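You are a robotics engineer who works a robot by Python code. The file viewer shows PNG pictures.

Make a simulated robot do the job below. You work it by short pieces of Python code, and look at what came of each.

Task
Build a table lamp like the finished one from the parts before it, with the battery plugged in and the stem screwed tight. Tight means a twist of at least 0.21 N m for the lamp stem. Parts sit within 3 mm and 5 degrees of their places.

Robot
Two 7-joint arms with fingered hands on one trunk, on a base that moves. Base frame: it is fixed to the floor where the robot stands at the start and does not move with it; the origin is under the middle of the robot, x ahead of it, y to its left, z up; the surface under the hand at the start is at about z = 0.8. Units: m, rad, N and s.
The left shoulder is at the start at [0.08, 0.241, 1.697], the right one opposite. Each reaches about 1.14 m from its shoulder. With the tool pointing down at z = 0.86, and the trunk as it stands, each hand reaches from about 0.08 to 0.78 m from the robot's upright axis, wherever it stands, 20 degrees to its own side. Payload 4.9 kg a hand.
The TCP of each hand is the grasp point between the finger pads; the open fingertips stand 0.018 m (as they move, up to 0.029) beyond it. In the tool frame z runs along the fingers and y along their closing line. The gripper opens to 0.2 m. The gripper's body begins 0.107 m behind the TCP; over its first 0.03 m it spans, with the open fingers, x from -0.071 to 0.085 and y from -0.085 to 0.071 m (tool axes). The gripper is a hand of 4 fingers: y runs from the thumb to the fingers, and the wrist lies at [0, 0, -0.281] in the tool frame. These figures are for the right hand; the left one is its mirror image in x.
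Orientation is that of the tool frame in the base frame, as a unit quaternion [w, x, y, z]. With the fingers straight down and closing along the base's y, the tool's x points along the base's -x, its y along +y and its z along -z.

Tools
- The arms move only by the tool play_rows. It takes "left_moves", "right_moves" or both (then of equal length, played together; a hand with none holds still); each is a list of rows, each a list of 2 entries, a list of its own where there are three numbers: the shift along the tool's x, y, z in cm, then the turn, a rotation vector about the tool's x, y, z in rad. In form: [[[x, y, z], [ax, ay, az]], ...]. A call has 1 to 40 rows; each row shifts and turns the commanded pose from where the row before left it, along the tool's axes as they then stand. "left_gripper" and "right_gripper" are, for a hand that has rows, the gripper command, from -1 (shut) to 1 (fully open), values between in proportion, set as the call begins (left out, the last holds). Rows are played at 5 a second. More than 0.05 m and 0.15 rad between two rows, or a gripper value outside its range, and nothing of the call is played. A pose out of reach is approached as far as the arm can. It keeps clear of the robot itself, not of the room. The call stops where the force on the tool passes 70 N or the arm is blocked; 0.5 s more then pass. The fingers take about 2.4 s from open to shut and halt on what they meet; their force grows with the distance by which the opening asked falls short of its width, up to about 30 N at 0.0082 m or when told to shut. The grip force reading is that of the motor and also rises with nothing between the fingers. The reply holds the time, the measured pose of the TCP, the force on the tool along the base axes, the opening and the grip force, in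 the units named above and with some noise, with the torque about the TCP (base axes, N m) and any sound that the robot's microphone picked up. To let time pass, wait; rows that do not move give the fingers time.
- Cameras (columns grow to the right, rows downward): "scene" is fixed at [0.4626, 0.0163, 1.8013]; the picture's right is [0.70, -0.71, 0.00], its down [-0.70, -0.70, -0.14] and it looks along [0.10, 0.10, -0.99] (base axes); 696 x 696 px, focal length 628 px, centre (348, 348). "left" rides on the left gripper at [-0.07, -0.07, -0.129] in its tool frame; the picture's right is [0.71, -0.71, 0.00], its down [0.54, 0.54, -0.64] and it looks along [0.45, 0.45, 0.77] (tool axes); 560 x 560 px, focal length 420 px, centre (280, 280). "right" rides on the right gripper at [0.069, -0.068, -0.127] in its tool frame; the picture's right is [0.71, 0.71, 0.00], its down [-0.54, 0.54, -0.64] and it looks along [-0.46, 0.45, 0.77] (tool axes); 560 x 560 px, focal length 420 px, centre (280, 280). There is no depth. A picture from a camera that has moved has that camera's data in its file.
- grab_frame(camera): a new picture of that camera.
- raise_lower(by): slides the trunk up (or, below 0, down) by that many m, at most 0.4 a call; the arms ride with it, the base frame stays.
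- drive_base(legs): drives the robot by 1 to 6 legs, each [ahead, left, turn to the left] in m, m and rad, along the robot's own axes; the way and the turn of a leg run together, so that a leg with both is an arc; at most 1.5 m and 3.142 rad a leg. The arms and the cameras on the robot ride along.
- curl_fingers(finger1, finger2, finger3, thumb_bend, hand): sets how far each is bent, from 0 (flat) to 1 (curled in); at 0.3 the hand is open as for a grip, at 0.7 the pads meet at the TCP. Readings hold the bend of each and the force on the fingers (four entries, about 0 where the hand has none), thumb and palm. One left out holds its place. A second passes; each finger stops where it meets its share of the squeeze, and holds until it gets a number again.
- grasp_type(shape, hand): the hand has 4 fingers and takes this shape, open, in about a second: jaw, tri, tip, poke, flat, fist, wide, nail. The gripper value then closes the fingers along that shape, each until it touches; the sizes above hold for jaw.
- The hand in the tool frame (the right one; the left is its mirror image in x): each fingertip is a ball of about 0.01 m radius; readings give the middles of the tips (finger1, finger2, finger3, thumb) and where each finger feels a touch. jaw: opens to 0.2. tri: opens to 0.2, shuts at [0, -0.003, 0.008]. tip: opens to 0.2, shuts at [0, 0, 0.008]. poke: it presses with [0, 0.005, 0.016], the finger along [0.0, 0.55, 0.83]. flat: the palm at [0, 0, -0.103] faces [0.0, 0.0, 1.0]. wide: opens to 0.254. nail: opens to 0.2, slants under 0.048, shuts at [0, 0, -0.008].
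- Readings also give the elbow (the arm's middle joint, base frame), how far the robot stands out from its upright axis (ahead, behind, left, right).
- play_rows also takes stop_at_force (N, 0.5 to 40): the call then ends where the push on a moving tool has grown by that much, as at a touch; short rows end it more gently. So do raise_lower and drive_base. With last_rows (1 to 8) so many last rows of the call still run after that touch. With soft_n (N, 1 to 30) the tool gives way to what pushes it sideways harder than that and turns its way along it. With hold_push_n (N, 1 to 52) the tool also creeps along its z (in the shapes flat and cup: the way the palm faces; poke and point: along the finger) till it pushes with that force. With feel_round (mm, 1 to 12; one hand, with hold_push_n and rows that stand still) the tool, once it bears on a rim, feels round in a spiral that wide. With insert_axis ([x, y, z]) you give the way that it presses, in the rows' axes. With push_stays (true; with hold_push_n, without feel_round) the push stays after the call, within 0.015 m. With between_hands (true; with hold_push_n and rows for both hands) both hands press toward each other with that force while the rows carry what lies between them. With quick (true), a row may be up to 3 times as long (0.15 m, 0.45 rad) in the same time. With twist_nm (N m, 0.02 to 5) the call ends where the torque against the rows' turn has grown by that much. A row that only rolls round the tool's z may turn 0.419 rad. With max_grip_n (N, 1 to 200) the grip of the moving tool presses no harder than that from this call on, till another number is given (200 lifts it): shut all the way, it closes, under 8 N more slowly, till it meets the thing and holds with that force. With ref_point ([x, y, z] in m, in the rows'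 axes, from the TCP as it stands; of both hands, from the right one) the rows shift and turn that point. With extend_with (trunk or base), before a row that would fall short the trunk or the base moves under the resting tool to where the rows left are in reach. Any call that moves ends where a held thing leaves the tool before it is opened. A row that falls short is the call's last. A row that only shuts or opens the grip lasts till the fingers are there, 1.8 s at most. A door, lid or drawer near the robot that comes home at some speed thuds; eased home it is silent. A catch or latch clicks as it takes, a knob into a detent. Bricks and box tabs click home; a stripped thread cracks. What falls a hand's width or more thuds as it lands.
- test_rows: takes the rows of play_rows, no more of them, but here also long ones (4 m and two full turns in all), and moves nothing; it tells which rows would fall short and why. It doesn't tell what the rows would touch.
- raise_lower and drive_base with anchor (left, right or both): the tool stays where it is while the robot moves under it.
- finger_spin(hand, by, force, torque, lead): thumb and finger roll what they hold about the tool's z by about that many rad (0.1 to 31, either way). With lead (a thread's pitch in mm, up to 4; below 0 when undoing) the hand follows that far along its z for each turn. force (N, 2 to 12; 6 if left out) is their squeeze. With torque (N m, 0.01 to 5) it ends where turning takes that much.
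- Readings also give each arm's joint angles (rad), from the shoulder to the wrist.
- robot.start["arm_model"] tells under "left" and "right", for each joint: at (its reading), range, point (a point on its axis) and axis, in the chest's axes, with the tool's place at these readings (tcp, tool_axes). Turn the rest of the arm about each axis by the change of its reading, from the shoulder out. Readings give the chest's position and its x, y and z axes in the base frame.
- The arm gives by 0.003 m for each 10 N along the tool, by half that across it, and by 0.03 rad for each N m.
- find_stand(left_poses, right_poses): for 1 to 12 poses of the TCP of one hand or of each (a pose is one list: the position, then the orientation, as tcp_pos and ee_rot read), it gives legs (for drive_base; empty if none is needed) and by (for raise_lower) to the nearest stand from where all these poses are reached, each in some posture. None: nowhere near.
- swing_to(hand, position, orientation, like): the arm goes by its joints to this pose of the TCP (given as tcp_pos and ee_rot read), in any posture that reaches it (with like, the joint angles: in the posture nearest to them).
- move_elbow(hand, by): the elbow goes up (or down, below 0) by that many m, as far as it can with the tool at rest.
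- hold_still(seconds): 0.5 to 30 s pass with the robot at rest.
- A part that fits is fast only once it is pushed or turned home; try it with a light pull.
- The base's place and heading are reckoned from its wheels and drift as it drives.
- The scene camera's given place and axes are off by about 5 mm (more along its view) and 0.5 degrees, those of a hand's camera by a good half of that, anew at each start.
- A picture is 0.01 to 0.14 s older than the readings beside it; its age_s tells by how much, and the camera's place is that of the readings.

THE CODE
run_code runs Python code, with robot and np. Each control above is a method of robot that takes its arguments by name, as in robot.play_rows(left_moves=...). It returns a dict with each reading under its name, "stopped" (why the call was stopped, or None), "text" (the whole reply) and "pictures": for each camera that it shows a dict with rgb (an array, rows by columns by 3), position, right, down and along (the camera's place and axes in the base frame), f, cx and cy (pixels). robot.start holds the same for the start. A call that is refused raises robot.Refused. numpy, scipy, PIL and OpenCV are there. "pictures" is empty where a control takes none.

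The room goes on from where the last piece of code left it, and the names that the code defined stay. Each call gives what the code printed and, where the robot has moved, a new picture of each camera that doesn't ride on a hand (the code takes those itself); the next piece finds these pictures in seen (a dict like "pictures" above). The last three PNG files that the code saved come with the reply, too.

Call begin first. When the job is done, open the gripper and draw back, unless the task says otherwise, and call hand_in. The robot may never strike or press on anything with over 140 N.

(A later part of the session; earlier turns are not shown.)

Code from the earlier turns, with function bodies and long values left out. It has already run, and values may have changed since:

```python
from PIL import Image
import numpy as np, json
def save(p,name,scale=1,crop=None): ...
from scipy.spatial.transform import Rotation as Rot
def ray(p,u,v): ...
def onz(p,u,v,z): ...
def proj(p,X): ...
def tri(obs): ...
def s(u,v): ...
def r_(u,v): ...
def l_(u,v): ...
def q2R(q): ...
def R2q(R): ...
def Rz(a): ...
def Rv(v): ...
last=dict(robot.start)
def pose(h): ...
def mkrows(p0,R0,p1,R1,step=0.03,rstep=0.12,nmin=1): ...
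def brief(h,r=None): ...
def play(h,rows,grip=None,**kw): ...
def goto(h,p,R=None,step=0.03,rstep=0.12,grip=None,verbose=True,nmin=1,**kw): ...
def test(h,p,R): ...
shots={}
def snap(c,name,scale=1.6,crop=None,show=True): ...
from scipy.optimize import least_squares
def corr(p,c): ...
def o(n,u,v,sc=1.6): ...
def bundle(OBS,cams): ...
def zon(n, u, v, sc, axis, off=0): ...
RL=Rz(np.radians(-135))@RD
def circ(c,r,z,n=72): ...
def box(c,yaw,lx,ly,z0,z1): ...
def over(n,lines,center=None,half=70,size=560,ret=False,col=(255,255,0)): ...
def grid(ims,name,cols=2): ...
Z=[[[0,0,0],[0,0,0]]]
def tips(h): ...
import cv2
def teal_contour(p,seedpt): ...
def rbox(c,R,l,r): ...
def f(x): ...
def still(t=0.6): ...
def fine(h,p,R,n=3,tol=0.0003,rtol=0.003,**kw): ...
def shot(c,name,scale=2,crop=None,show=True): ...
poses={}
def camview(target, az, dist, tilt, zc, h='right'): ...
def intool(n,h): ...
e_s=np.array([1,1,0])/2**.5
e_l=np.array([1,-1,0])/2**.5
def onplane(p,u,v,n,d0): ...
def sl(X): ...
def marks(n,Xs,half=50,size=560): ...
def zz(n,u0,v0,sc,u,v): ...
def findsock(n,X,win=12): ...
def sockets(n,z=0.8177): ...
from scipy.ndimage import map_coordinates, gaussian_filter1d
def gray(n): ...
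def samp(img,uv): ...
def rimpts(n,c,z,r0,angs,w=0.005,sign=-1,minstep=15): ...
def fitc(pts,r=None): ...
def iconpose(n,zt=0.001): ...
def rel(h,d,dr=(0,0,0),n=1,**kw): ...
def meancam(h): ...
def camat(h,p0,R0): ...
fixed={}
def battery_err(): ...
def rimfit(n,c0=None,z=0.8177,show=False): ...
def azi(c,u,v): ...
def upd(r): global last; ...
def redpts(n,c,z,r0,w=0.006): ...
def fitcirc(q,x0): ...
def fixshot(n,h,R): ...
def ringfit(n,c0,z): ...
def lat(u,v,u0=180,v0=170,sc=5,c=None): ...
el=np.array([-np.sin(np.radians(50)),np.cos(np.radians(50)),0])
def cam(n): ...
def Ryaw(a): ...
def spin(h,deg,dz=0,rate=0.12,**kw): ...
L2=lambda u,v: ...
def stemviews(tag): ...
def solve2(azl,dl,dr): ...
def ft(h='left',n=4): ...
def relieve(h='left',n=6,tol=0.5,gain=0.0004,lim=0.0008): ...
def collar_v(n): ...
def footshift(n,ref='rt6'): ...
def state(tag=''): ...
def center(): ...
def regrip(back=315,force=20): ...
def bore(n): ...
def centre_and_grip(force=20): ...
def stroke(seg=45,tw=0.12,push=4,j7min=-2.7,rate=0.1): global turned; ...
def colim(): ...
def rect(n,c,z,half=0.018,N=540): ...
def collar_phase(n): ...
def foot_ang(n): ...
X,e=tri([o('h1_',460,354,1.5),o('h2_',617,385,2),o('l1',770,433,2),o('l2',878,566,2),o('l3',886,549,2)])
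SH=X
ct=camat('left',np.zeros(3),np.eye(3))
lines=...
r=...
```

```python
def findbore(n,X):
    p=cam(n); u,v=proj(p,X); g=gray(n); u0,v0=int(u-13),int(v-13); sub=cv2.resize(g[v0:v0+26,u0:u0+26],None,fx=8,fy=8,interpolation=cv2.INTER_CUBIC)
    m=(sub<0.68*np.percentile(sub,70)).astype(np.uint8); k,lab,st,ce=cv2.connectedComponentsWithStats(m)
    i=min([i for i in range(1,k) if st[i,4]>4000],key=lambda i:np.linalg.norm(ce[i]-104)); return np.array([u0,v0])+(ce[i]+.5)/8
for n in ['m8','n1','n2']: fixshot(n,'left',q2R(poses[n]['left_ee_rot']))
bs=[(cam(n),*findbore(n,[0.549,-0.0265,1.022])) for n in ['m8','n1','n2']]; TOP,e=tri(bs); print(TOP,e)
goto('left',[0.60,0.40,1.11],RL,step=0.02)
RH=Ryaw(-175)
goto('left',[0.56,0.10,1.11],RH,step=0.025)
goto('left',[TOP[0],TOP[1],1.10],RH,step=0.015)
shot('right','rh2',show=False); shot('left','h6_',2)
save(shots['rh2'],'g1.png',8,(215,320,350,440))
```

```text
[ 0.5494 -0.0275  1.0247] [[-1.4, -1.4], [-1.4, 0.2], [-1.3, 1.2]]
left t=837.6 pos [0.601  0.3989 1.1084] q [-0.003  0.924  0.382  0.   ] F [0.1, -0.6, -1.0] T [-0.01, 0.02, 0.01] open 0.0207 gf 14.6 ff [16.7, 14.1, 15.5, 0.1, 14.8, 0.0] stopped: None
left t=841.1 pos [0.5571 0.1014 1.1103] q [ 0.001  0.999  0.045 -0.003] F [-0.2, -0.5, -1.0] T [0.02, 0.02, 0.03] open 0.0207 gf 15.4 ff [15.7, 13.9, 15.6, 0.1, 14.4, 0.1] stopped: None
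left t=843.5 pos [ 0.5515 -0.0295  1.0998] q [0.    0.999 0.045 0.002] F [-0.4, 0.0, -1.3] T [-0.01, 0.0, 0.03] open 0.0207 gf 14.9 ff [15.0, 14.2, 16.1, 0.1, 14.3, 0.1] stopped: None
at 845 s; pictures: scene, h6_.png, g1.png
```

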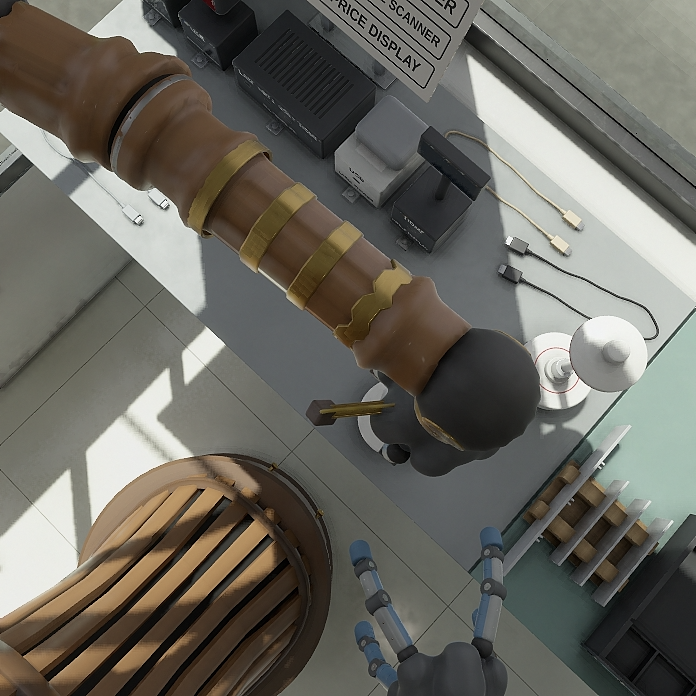

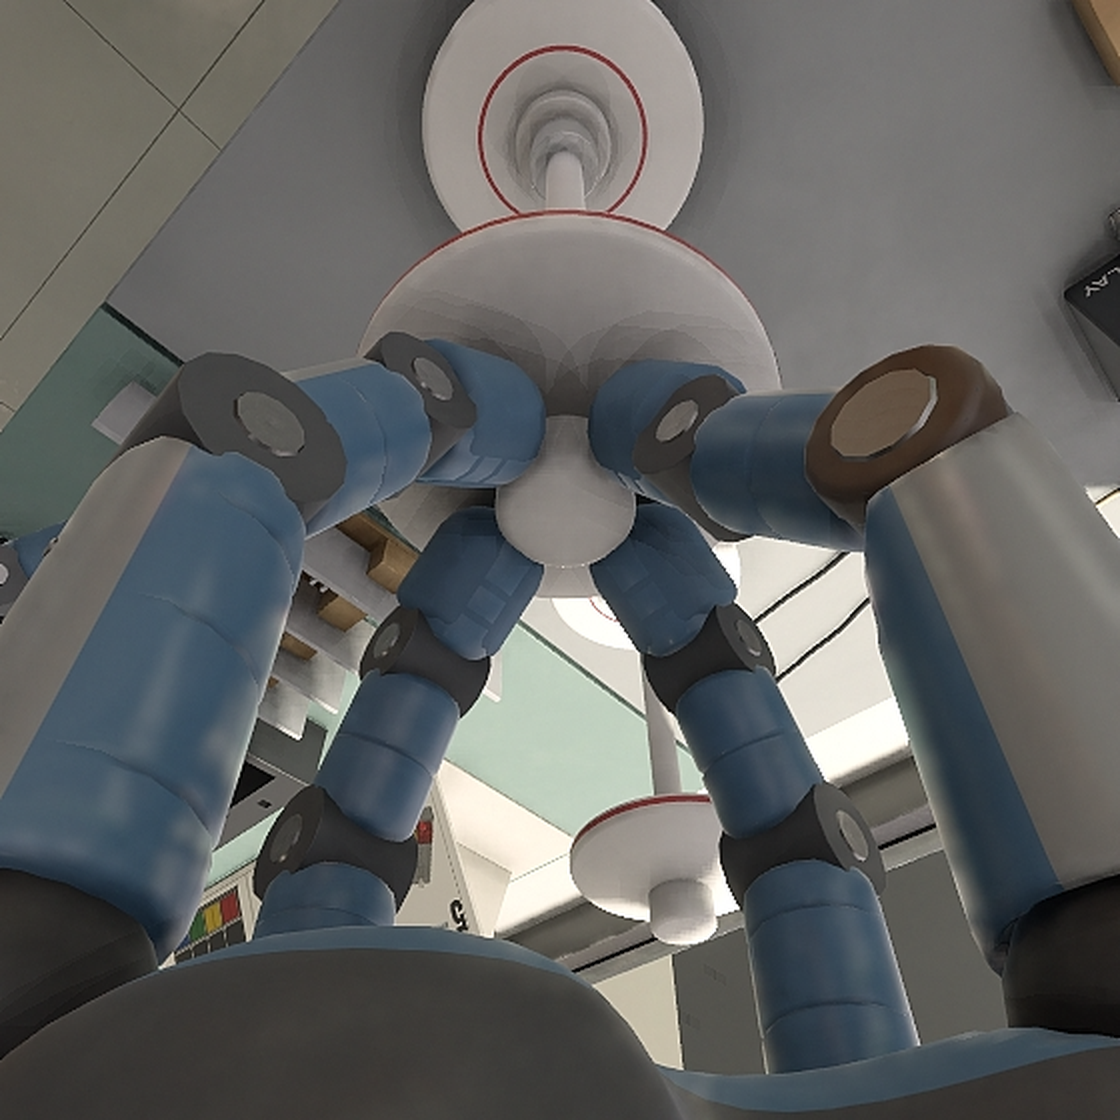

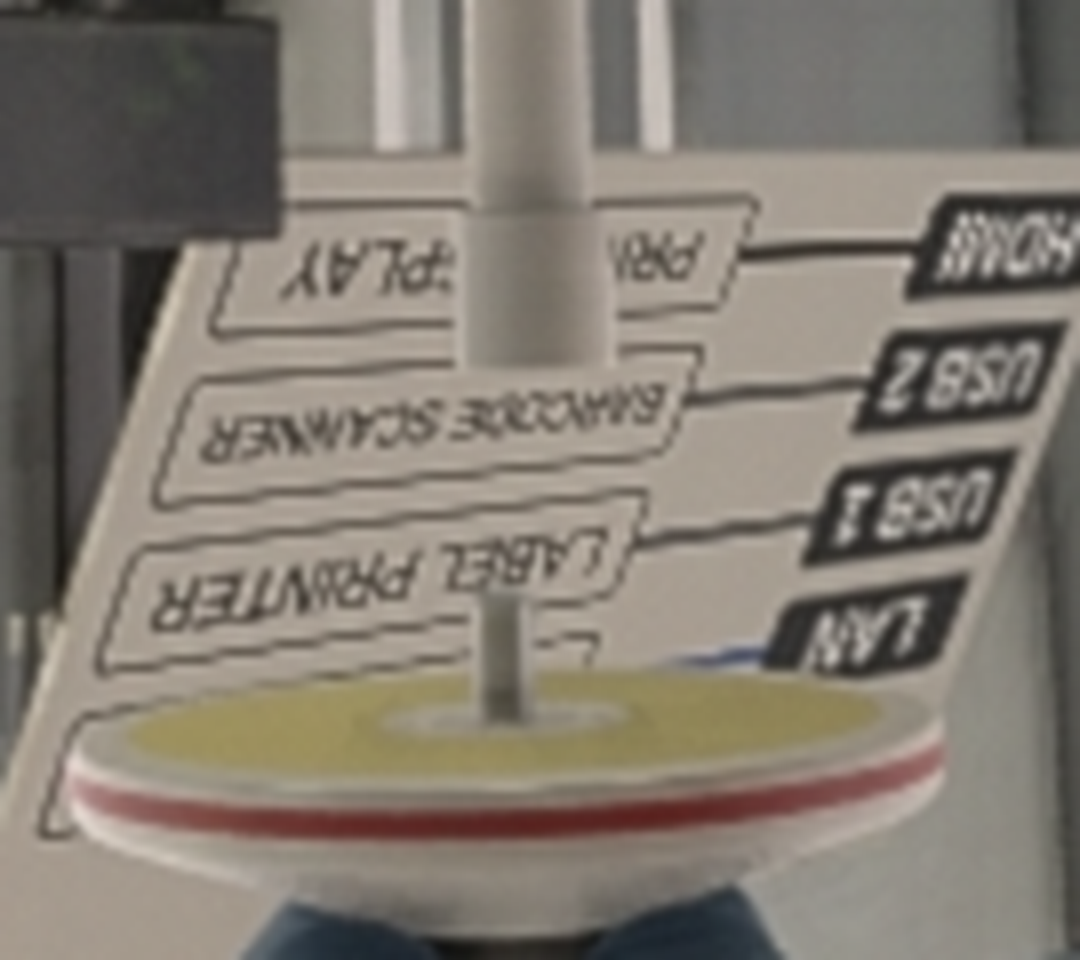

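```python
print(np.degrees(azi(cam('rh2'),280,370)[0]))
rel('left',0.004*el+[0,0,-0.019],n=5,stop_at_force=2.5); brief('left')
def shade_lat(tag):
    shot('right','r'+tag,show=False); shot('left','l'+tag,show=False); n='l'+tag
    p0,R0=pose('left'); fixed[n]=camat('left',p0,RH); c=cam(n)
    rg=ringfit(n,TOP,0.8414)[0]
    g=gray(n); rgb=np.asarray(shots[n]['rgb']).astype(np.float32)
    # shade: red band, near arc
    q=redpts(n,p0,p0[2]-0.034,0.0485,w=0.003); q=q[(q-p0[:2])@(RH@e_s)[:2]<-0.025]
    s_=least_squares(lambda x:np.linalg.norm(q-x,axis=1)-0.0485,p0[:2],loss='cauchy',f_scale=0.0003,x_scale=0.001)
    L=(RH@e_l)[:2]; S_=(RH@e_s)[:2]
    print('ring l,s',(rg[:2]-p0[:2])@L*1000,(rg[:2]-p0[:2])@S_*1000,'shade l,s',(s_.x-p0[:2])@L*1000,(s_.x-p0[:2])@S_*1000,len(q),'rot',np.degrees(Rot.from_matrix(R0@RH.T).as_rotvec()))
    for z in (0.89,0.9,0.91,0.92):
        ls=np.linspace(-0.012,0.012,241); W=np.r_[rg[:2],z]+np.outer(ls,np.r_[L,0]); pr=samp(g,proj(c,W)); d=np.abs(gaussian_filter1d(pr,3,order=1))
        a=ls[20+np.argmax(d[20:80])]; b=ls[160+np.argmax(d[160:220])]; print(' rod z',z,'v %.0f'%proj(c,W[120])[1],'l',round(((a+b)/2+(rg[:2]-p0[:2])@L)*1000,2),'w',round((b-a)*1000,1))
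    a=Image.fromarray(np.asarray(shots['r'+tag]['rgb']).astype(np.uint8)).crop((250,320,315,410)).resize((780,1080),Image.LANCZOS)
    b=Image.fromarray(np.asarray(shots[n]['rgb']).astype(np.uint8)).crop((250,40,315,130)).resize((780,1080),Image.LANCZOS)
    grid([a,b],'g1',2)
shade_lat('u1')
```

```text
49.738220120784895
left t=846.0 pos [ 0.5466 -0.027   1.0819] q [0.    0.999 0.045 0.002] F [-1.1, 0.3, -0.4] T [0.01, 0.03, 0.0] open 0.0207 gf 15.3 ff [15.4, 14.0, 15.3, 0.0, 14.7, 0.0] stopped: None
ring l,s 0.3209853934243508 -0.4919734196570363 shade l,s 0.5185106961792378 1.0496700901300724 33 rot [ 0.01   -0.229   0.1583]
 rod z 0.89 v 103 l 0.82 w 14.0
 rod z 0.9 v 107 l -0.78 w 12.4
 rod z 0.91 v 112 l -0.73 w 16.1
 rod z 0.92 v 117 l 0.47 w 11.7
at 847 s; pictures: scene, g1.png
```

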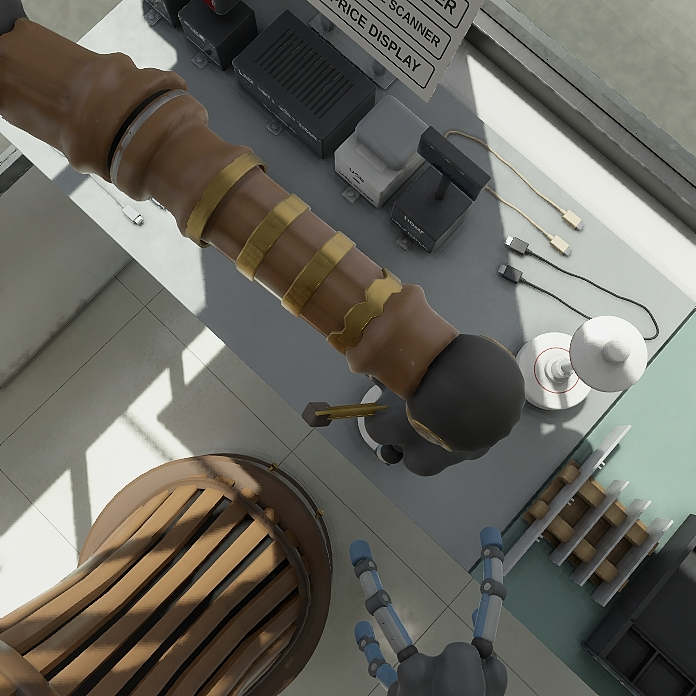

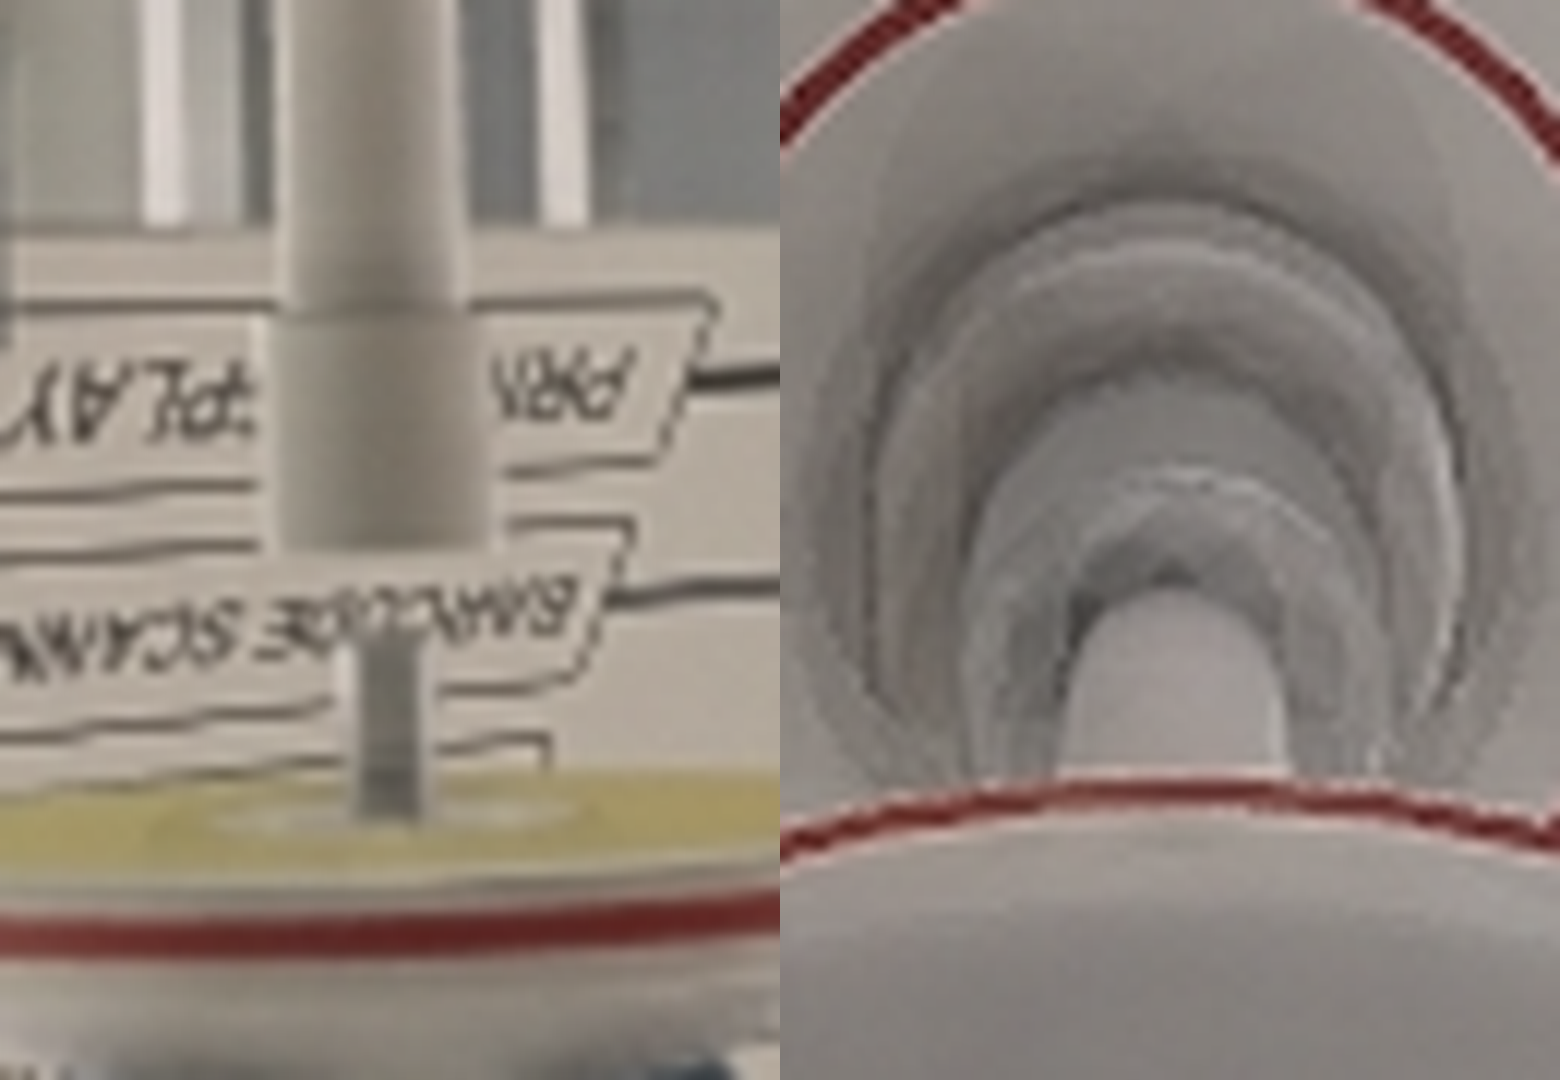

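```python
for n in ['m8','n1','n2']:
    R0=q2R(poses[n]['left_ee_rot']); c=cam(n); rg=ringfit(n,TOP,0.8414)[0]; b=findbore(n,TOP); t=onz(c,b[0],b[1],rg[2]+0.1815)
    L=R0@e_l; print(n,'L az %.0f'%np.degrees(np.arctan2(L[1],L[0])),'top - ring along l',(t-rg)@L*1000,'ring',rg,'top',t)
print('now L az',np.degrees(np.arctan2(*(RH@e_l)[[1,0]])))
```

```text
m8 L az -58 top - ring along l 1.165808068473562 ring [ 0.5473 -0.0279  0.8399] top [ 0.5476 -0.0295  1.0214]
n1 L az 16 top - ring along l 1.549228619753168 ring [ 0.5486 -0.0272  0.84  ] top [ 0.5505 -0.0289  1.0215]
n2 L az 90 top - ring along l -0.3588733034544592 ring [ 0.5477 -0.0268  0.8401] top [ 0.5505 -0.0269  1.0216]
now L az 50.0
at 847 s; pictures: none, as the robot has not moved
```

```python
rel('left',0.0005*(RH@e_l)*[1,1,0]+[0,0,-0.002]); still(0.5)
r=play('left',[[[0,0,0.07],[0,0,0]]]*14,stop_at_force=3); brief('left')
print(ft('left',3)); shade_lat('u2')
```

```text
left t=851.5 pos [ 0.5478 -0.0261  1.0709] q [0.    0.999 0.045 0.002] F [-0.5, -0.5, -1.0] T [0.01, 0.0, 0.02] open 0.021 gf 15.1 ff [16.9, 15.2, 15.9, 0.1, 15.3, 0.0] stopped: stopped in row 14 (left hand): the force on the tool changed by as much as was asked; the commanded pose now lies on the row's line, as far along as the tool got
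(array([-0.57  ,  0.2633, -0.7433]), array([0.01  , 0.0467, 0.    ]))
ring l,s -0.8997084925348707 -0.3974641593735476 shade l,s 0.3920442669235457 1.1667804399386137 37 rot [ 0.01   -0.229   0.1583]
 rod z 0.89 v 108 l -2.65 w 15.9
 rod z 0.9 v 112 l 0.4 w 17.0
 rod z 0.91 v 117 l -2.4 w 16.4
 rod z 0.92 v 122 l -0.85 w 17.7
at 854 s; pictures: scene, g1.png
```

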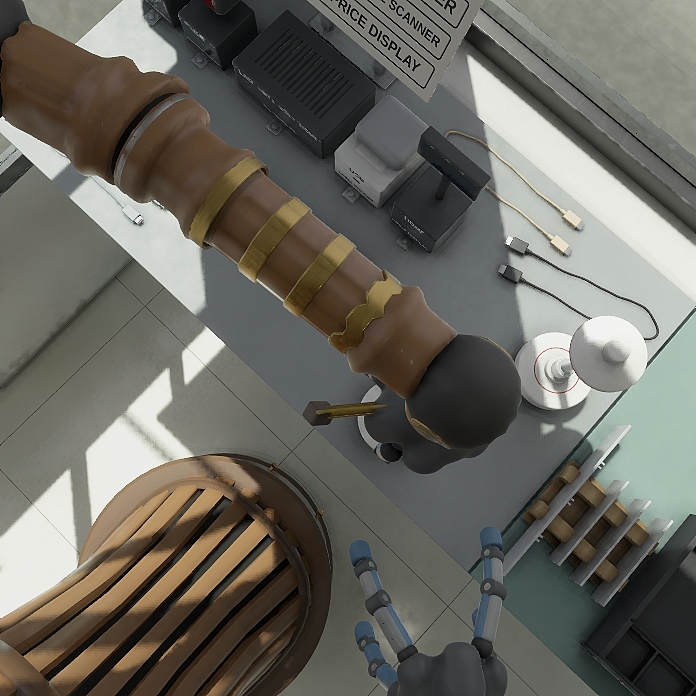

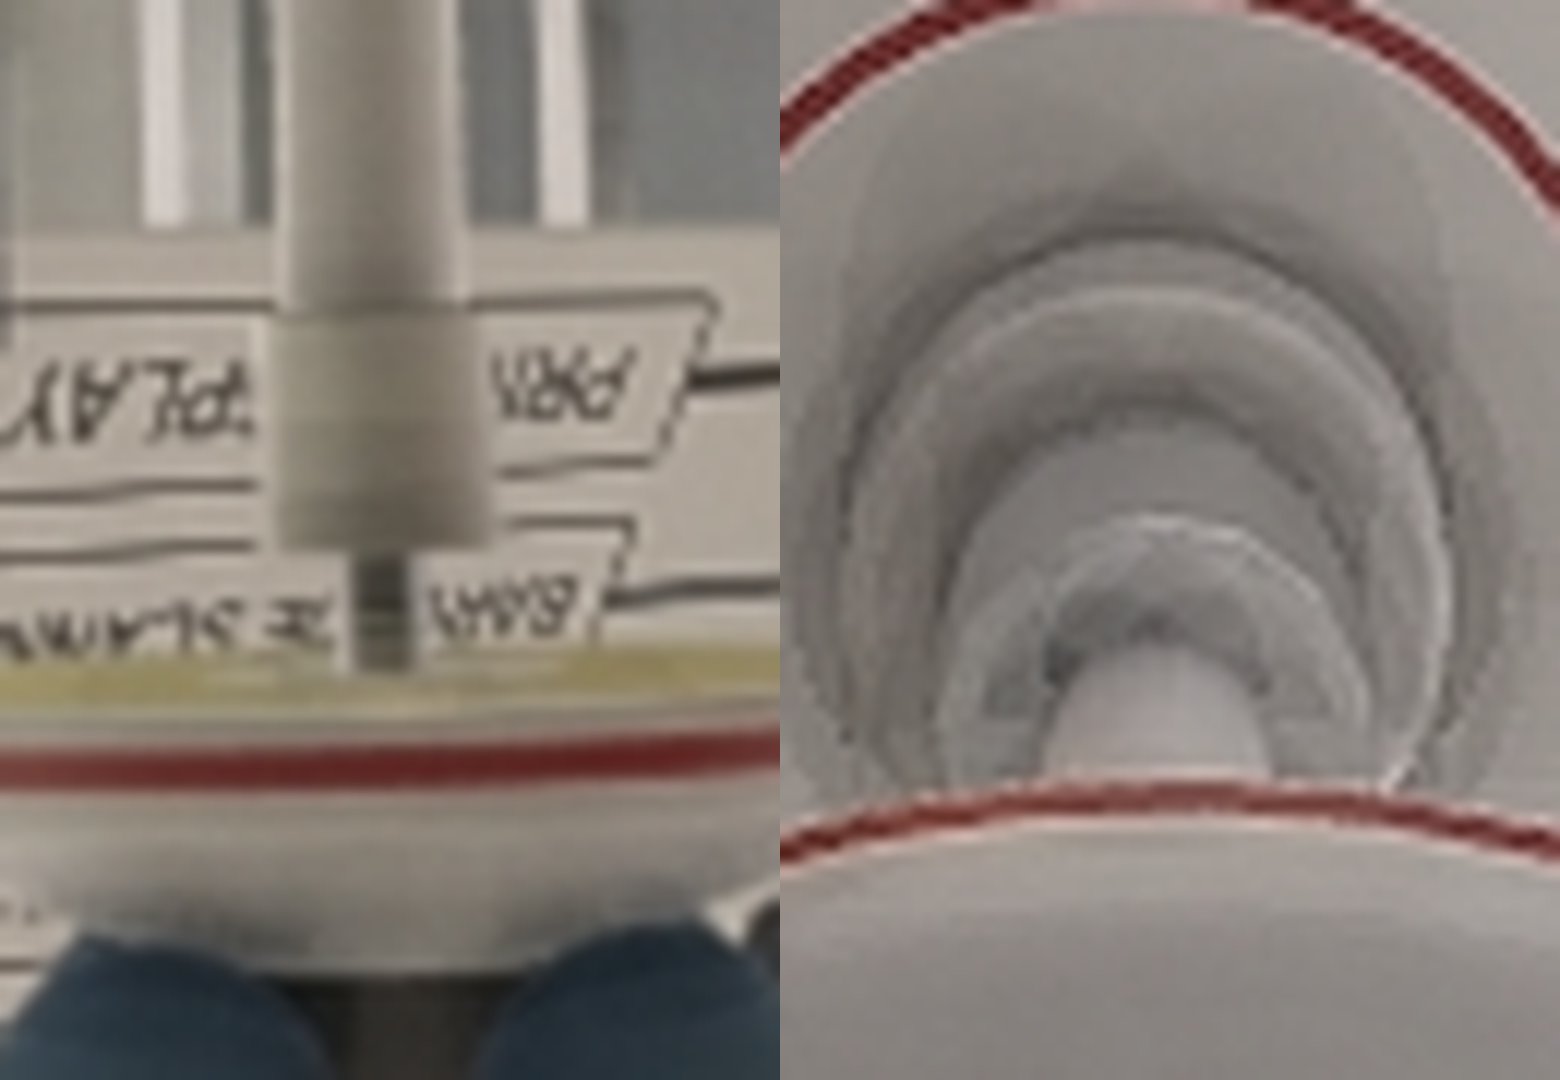

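```python
for i in range(18):
    r=play('left',[[[0,0,0.1],[0,0,0]]],stop_at_force=12)
    F,T=ft('left',1); print(i,last['left_tcp_pos'],F,T,last['left_finger forces'],r['stopped'])
    if F[2]>16 or r['stopped'] or np.linalg.norm(F[:2])>5: break
    if np.linalg.norm(F[:2])>1.5:
        d=np.r_[F[:2]*0.0002,0]; rel('left',d)
shade_lat('u3'); save(shots['ru3'],'g2.png',2)
```

```text
0 [0.5479, -0.0262, 1.071] [-0.61 -0.26 -0.77] [ 0.    0.01 -0.01] [17.3, 14.8, 15.5, 0.0, 15.4, 0.1] None
1 [0.5475, -0.0261, 1.0712] [-0.28  0.14  1.83] [ 0.   -0.04  0.01] [17.2, 15.2, 17.1, 0.0, 15.4, 0.0] None
2 [0.5476, -0.0264, 1.071] [-0.73  0.11  1.13] [0.   0.04 0.  ] [18.0, 14.9, 16.7, 0.0, 15.6, 0.1] None
3 [0.5488, -0.0277, 1.069] [-0.12 -0.32  1.86] [0.03 0.   0.01] [17.4, 15.3, 17.6, 0.0, 15.5, 0.0] None
4 [0.5474, -0.0266, 1.069] [ 0.33 -0.5   3.5 ] [ 0.   -0.04 -0.01] [17.3, 16.1, 18.7, 0.1, 14.9, 0.0] None
5 [0.5474, -0.0268, 1.0686] [0.94 0.16 4.41] [-0.02 -0.02  0.01] [17.7, 15.7, 19.3, 0.1, 15.0, 0.0] None
6 [0.5482, -0.0261, 1.0672] [-0.05  0.58  6.14] [ 0.06  0.02 -0.02] [19.2, 15.2, 19.4, 0.1, 15.3, 0.0] None
7 [0.548, -0.026, 1.067] [0.33 0.18 6.52] [-0.01 -0.01  0.02] [18.9, 15.7, 20.2, 0.1, 15.3, 0.0] None
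8 [0.548, -0.0257, 1.0668] [0.68 0.3  6.94] [ 0.   -0.02 -0.01] [19.0, 15.8, 20.9, 0.0, 14.5, 0.0] None
9 [0.5482, -0.0263, 1.0666] [ 0.45 -0.12  8.21] [-0.01 -0.02 -0.04] [19.4, 15.9, 21.7, 0.0, 14.4, 0.0] None
10 [0.5472, -0.0268, 1.0631] [1.81 0.81 6.39] [ 0.03 -0.05 -0.01] [18.3, 16.1, 21.0, 0.0, 14.5, 0.0] None
HEARD snap
11 [0.5472, -0.0266, 1.0628] [ 1.23 -0.45  6.38] [ 0.02 -0.06 -0.04] [19.0, 17.0, 20.0, 0.1, 14.1, 0.1] None
12 [0.5482, -0.0254, 1.0614] [0.2  1.09 7.7 ] [ 0.01 -0.01 -0.02] [21.0, 16.2, 20.0, 0.0, 14.6, 0.1] None
13 [0.5482, -0.0254, 1.0614] [0.29 0.99 8.06] [0.04 0.03 0.01] [21.1, 16.0, 19.8, 0.0, 14.6, 0.0] None
14 [0.5482, -0.0253, 1.0614] [0.57 0.07 9.52] [-0.03  0.02 -0.01] [21.1, 16.7, 20.3, 0.0, 14.3, 0.1] None
15 [0.5482, -0.0253, 1.0614] [ 0.9   0.09 12.1 ] [-0.04  0.03  0.  ] [21.9, 17.1, 21.0, 0.0, 14.1, 0.0] None
16 [0.5482, -0.0253, 1.0613] [ 0.39  0.32 14.48] [-0.06  0.05 -0.02] [23.0, 17.7, 21.4, 0.1, 14.3, 0.0] None
17 [0.5482, -0.0253, 1.0613] [ 0.12  0.43 17.06] [-0.06  0.05  0.01] [23.9, 18.2, 21.9, 0.0, 14.4, 0.0] None
ring l,s -0.5943736156100808 -0.7982496931391975 shade l,s 0.49985758223785 1.2929967066610282 35 rot [-0.1045 -0.234   0.0438]
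 rod z 0.89 v 112 l -0.79 w 9.2
 rod z 0.9 v 116 l -3.04 w 13.7
 rod z 0.91 v 122 l -1.39 w 10.0
 rod z 0.92 v 127 l -1.34 w 18.5
at 874 s; pictures: scene, g1.png, g2.png
```

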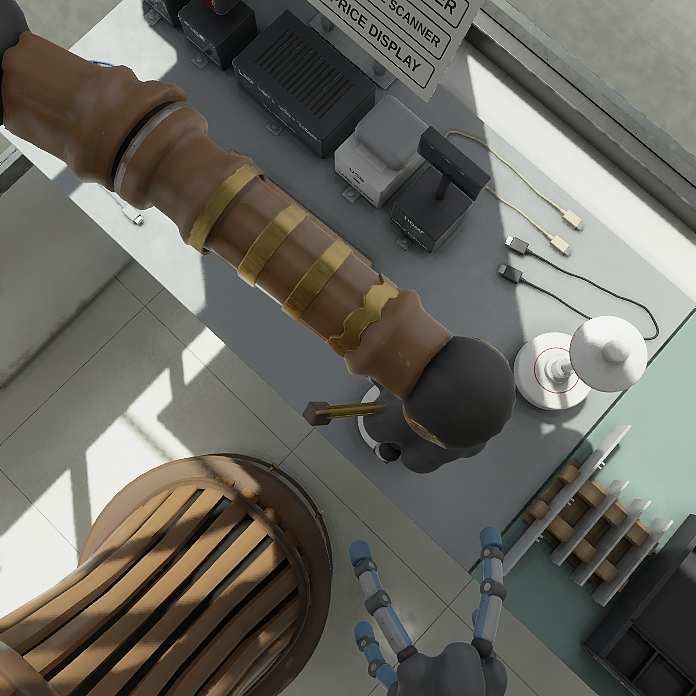

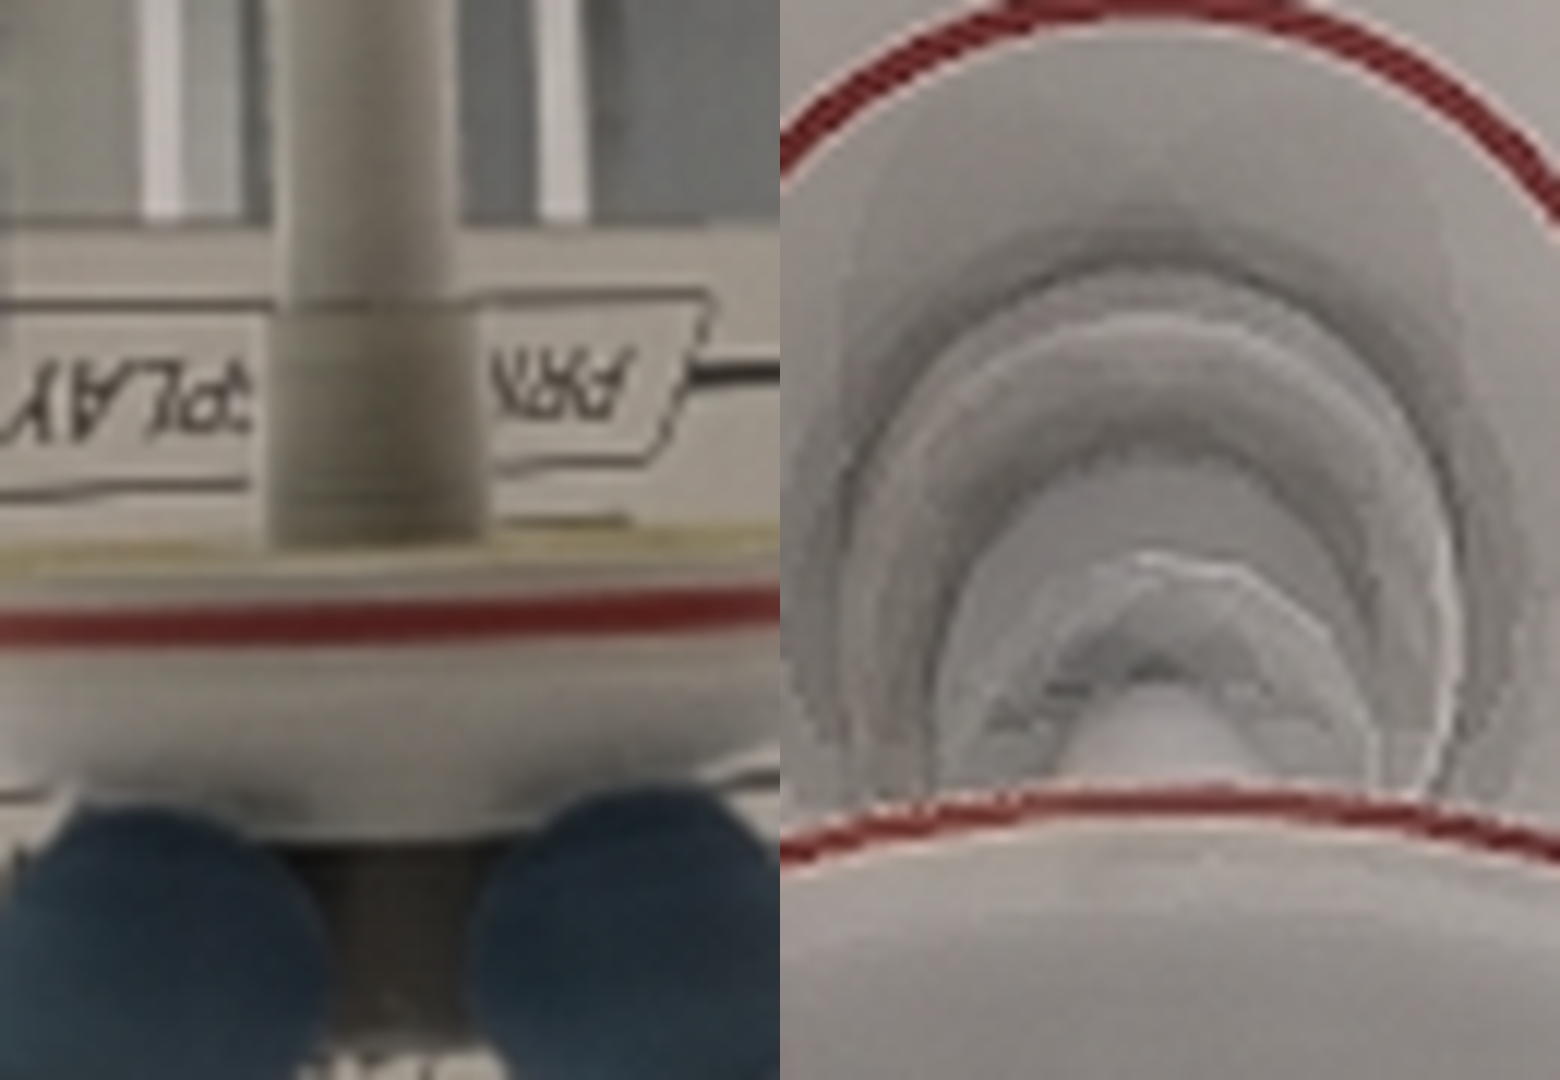

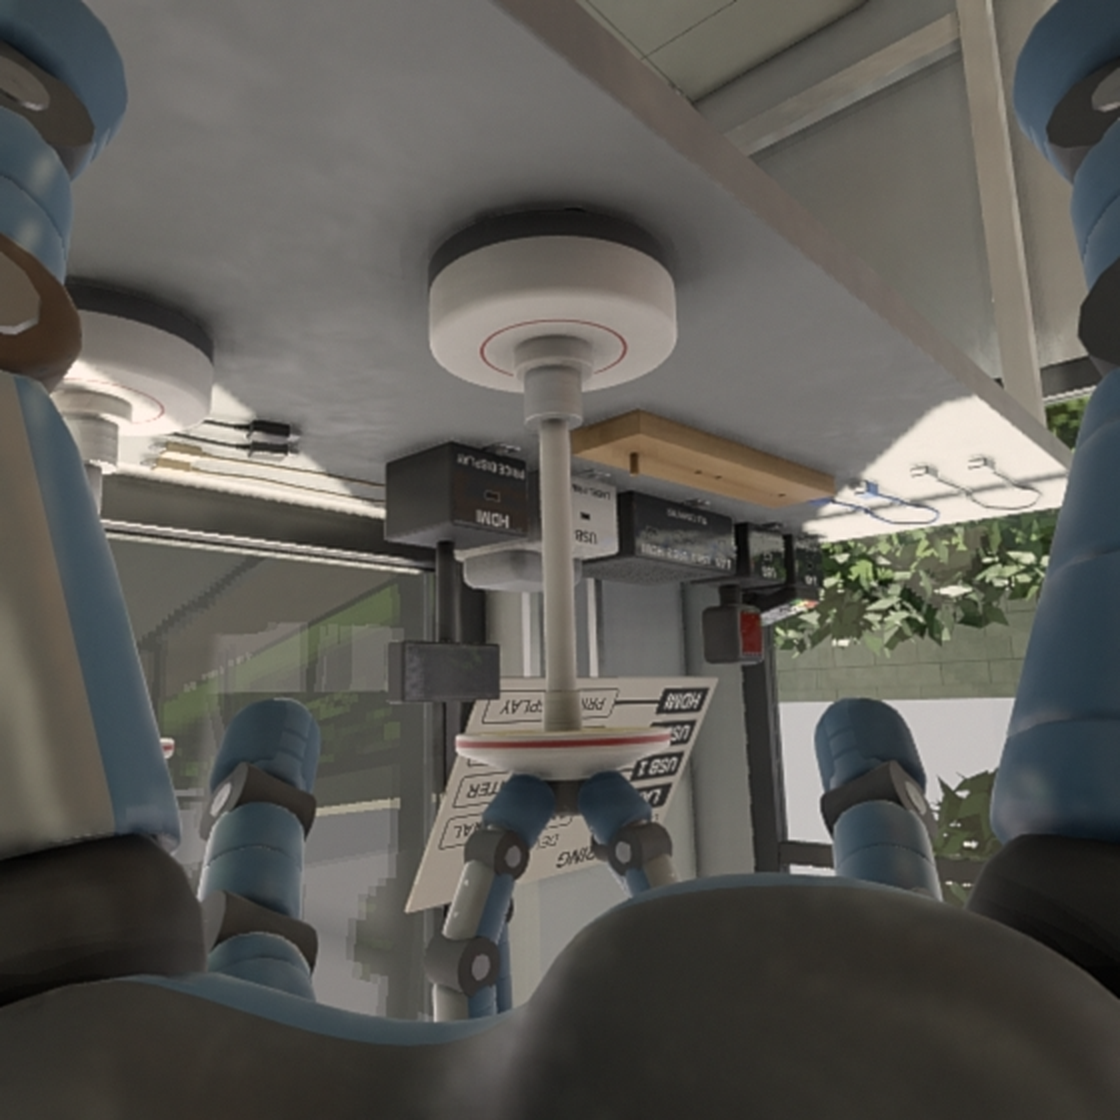

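```python
print(brief('left'))
print(ft('left',3))
r=play('left',[[[0,0,-0.1],[0,0,0]]]*4)
print(ft('left',3))
print(brief('left'))
```

```text
left t=873.6 pos [ 0.5482 -0.0253  1.0613] q [0.001 0.999 0.044 0.002] F [0.5, 1.0, 16.8] T [-0.04, 0.05, 0.0] open 0.0211 gf 14.9 ff [23.8, 17.3, 22.2, 0.0, 14.5, 0.0] stopped: None
None
(array([ 0.1433,  0.43  , 16.77  ]), array([-0.05  ,  0.0233, -0.01  ]))
(array([0.6333, 0.2233, 9.4267]), array([-0.02  ,  0.04  , -0.0167]))
left t=878.0 pos [ 0.5482 -0.0254  1.0614] q [0.001 0.999 0.044 0.002] F [1.3, -0.6, 9.1] T [-0.03, 0.05, -0.02] open 0.0212 gf 15.1 ff [20.2, 16.1, 19.6, 0.1, 14.3, 0.0] stopped: None
None
at 878 s; pictures: scene
```

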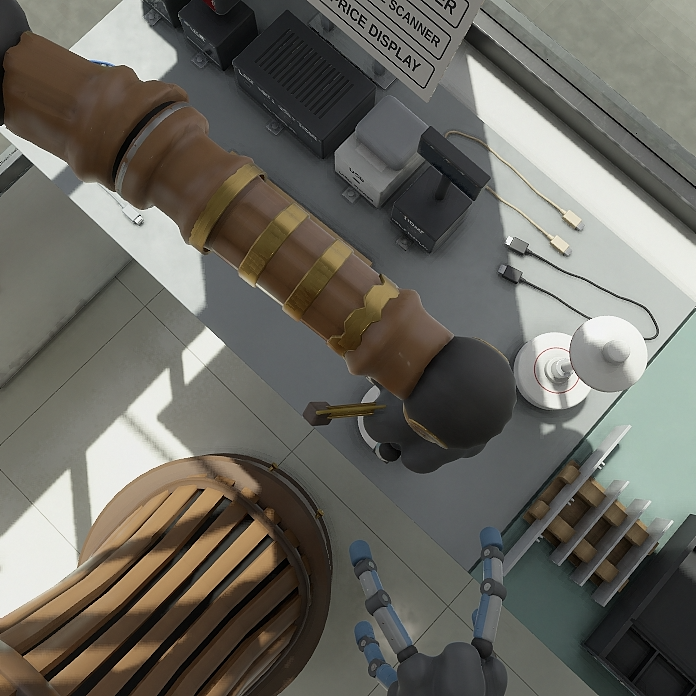

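```python
for i in range(4):
    r=play('left',[[[0,0,-0.1],[0,0,0]]]*2)
    F,T=ft('left',2)
    print(F,T)
    if F[2]<3.0: break
brief('left')
```

```text
[ 1.025 -0.385  4.26 ] [-0.045  0.025  0.025]
[-0.625  0.475 -0.77 ] [ 0.01   0.045 -0.005]
left t=881.8 pos [ 0.5484 -0.0254  1.0615] q [0.    0.999 0.045 0.001] F [0.2, 2.2, -0.5] T [0.0, 0.06, 0.02] open 0.0215 gf 14.8 ff [16.6, 15.2, 15.3, 0.0, 13.8, 0.1] stopped: None
at 882 s; pictures: scene
```

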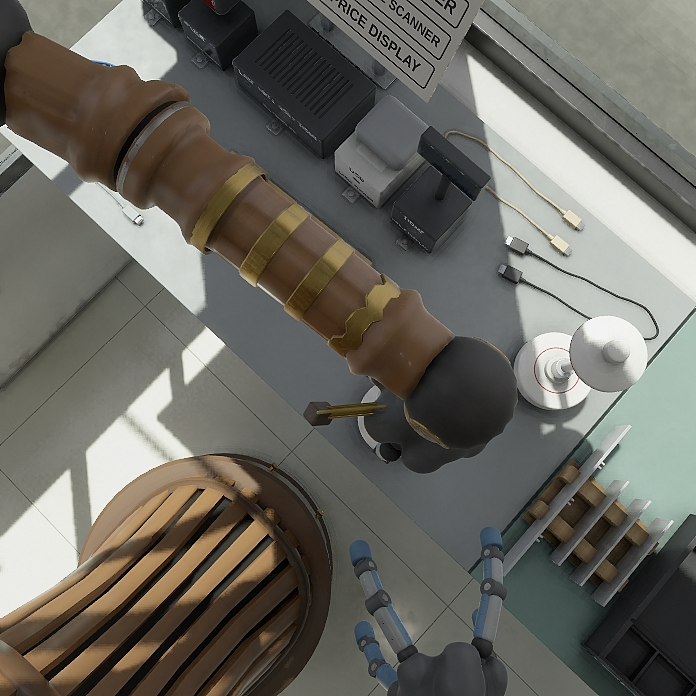

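```python
r=play('left',Z*6,-0.6)
brief('left')
shot('right','rel1',scale=2)
```

```text
left t=884.0 pos [ 0.5486 -0.0256  1.0617] q [0.    0.999 0.045 0.002] F [-0.3, -0.1, -0.9] T [0.04, 0.01, -0.01] open 0.0401 gf 0.1 ff [0.0, 0.0, 0.0, 0.0, 0.0, 0.0] stopped: None
at 885 s; pictures: scene, rel1.png
```

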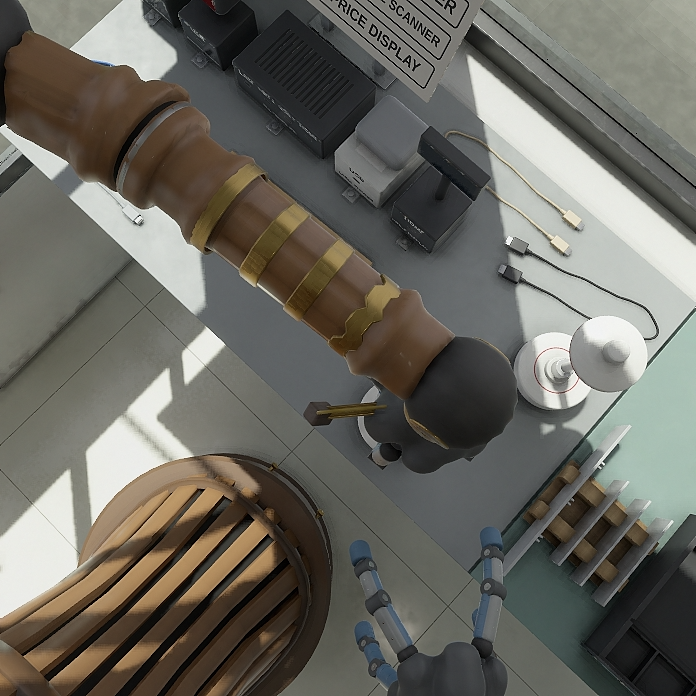

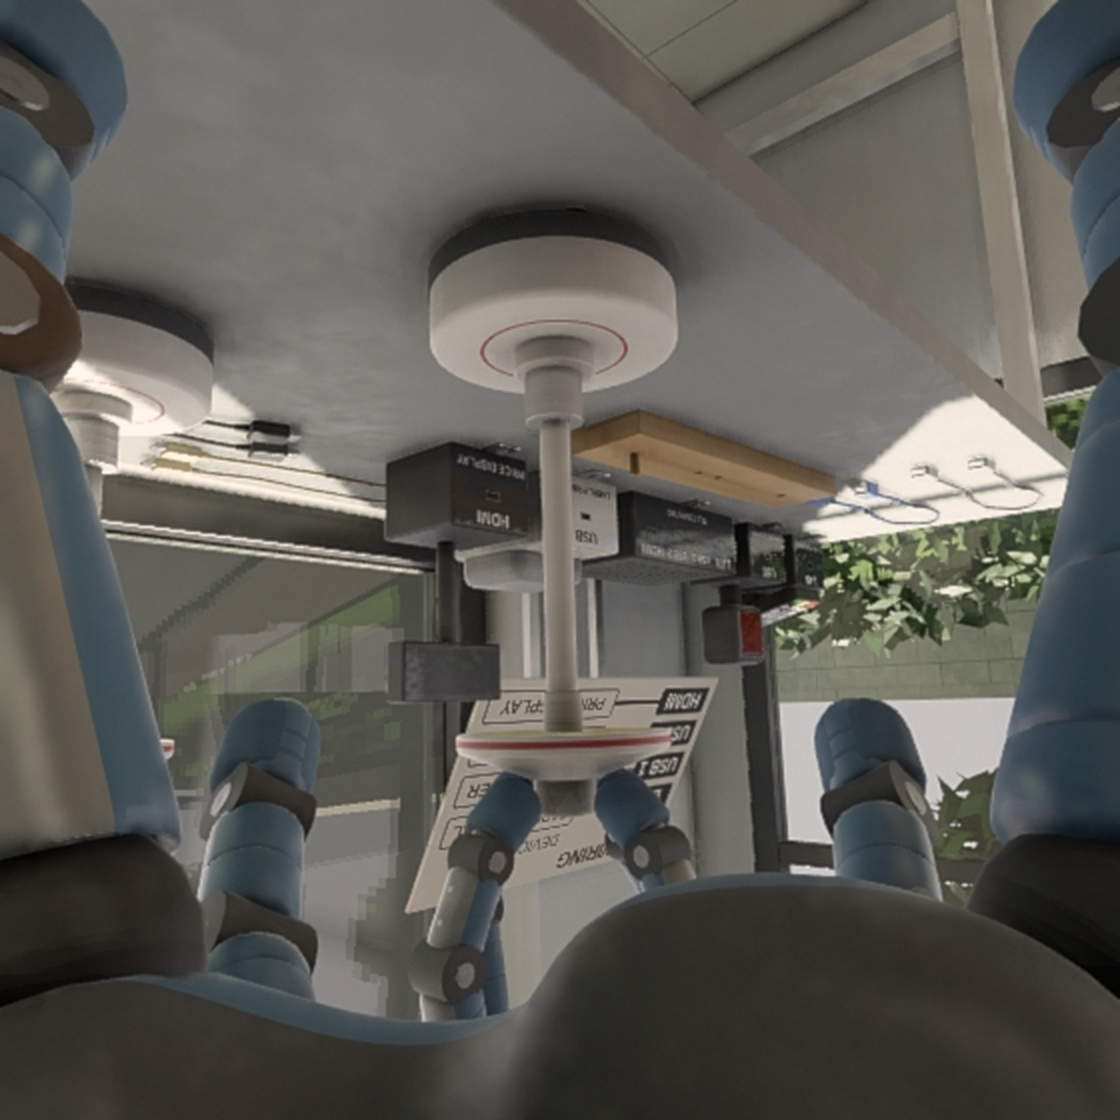

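```python
r=play('left',[[[0,0,-0.5],[0,0,0]]]*6,stop_at_force=5)
brief('left')
if r['stopped'] is None:
    r=play('left',[[[0,0,-1.0],[0,0,0]]]*5,stop_at_force=6)
    brief('left')
shot('right','rel2',scale=2)
shot('left','rel2l',scale=2)
```

```text
left t=886.2 pos [ 0.5478 -0.0264  1.0925] q [0.    0.999 0.045 0.002] F [0.0, 0.1, 0.6] T [0.01, 0.0, 0.01] open 0.0401 gf 0.0 ff [0.0, 0.0, 0.0, 0.0, 0.1, 0.0] stopped: None
left t=888.6 pos [ 0.5478 -0.0269  1.1431] q [0.    0.999 0.045 0.003] F [0.6, 0.1, 0.4] T [0.03, -0.01, -0.01] open 0.0401 gf 0.0 ff [0.0, 0.0, 0.0, 0.0, 0.1, 0.0] stopped: None
at 890 s; pictures: scene, rel2.png, rel2l.png
```

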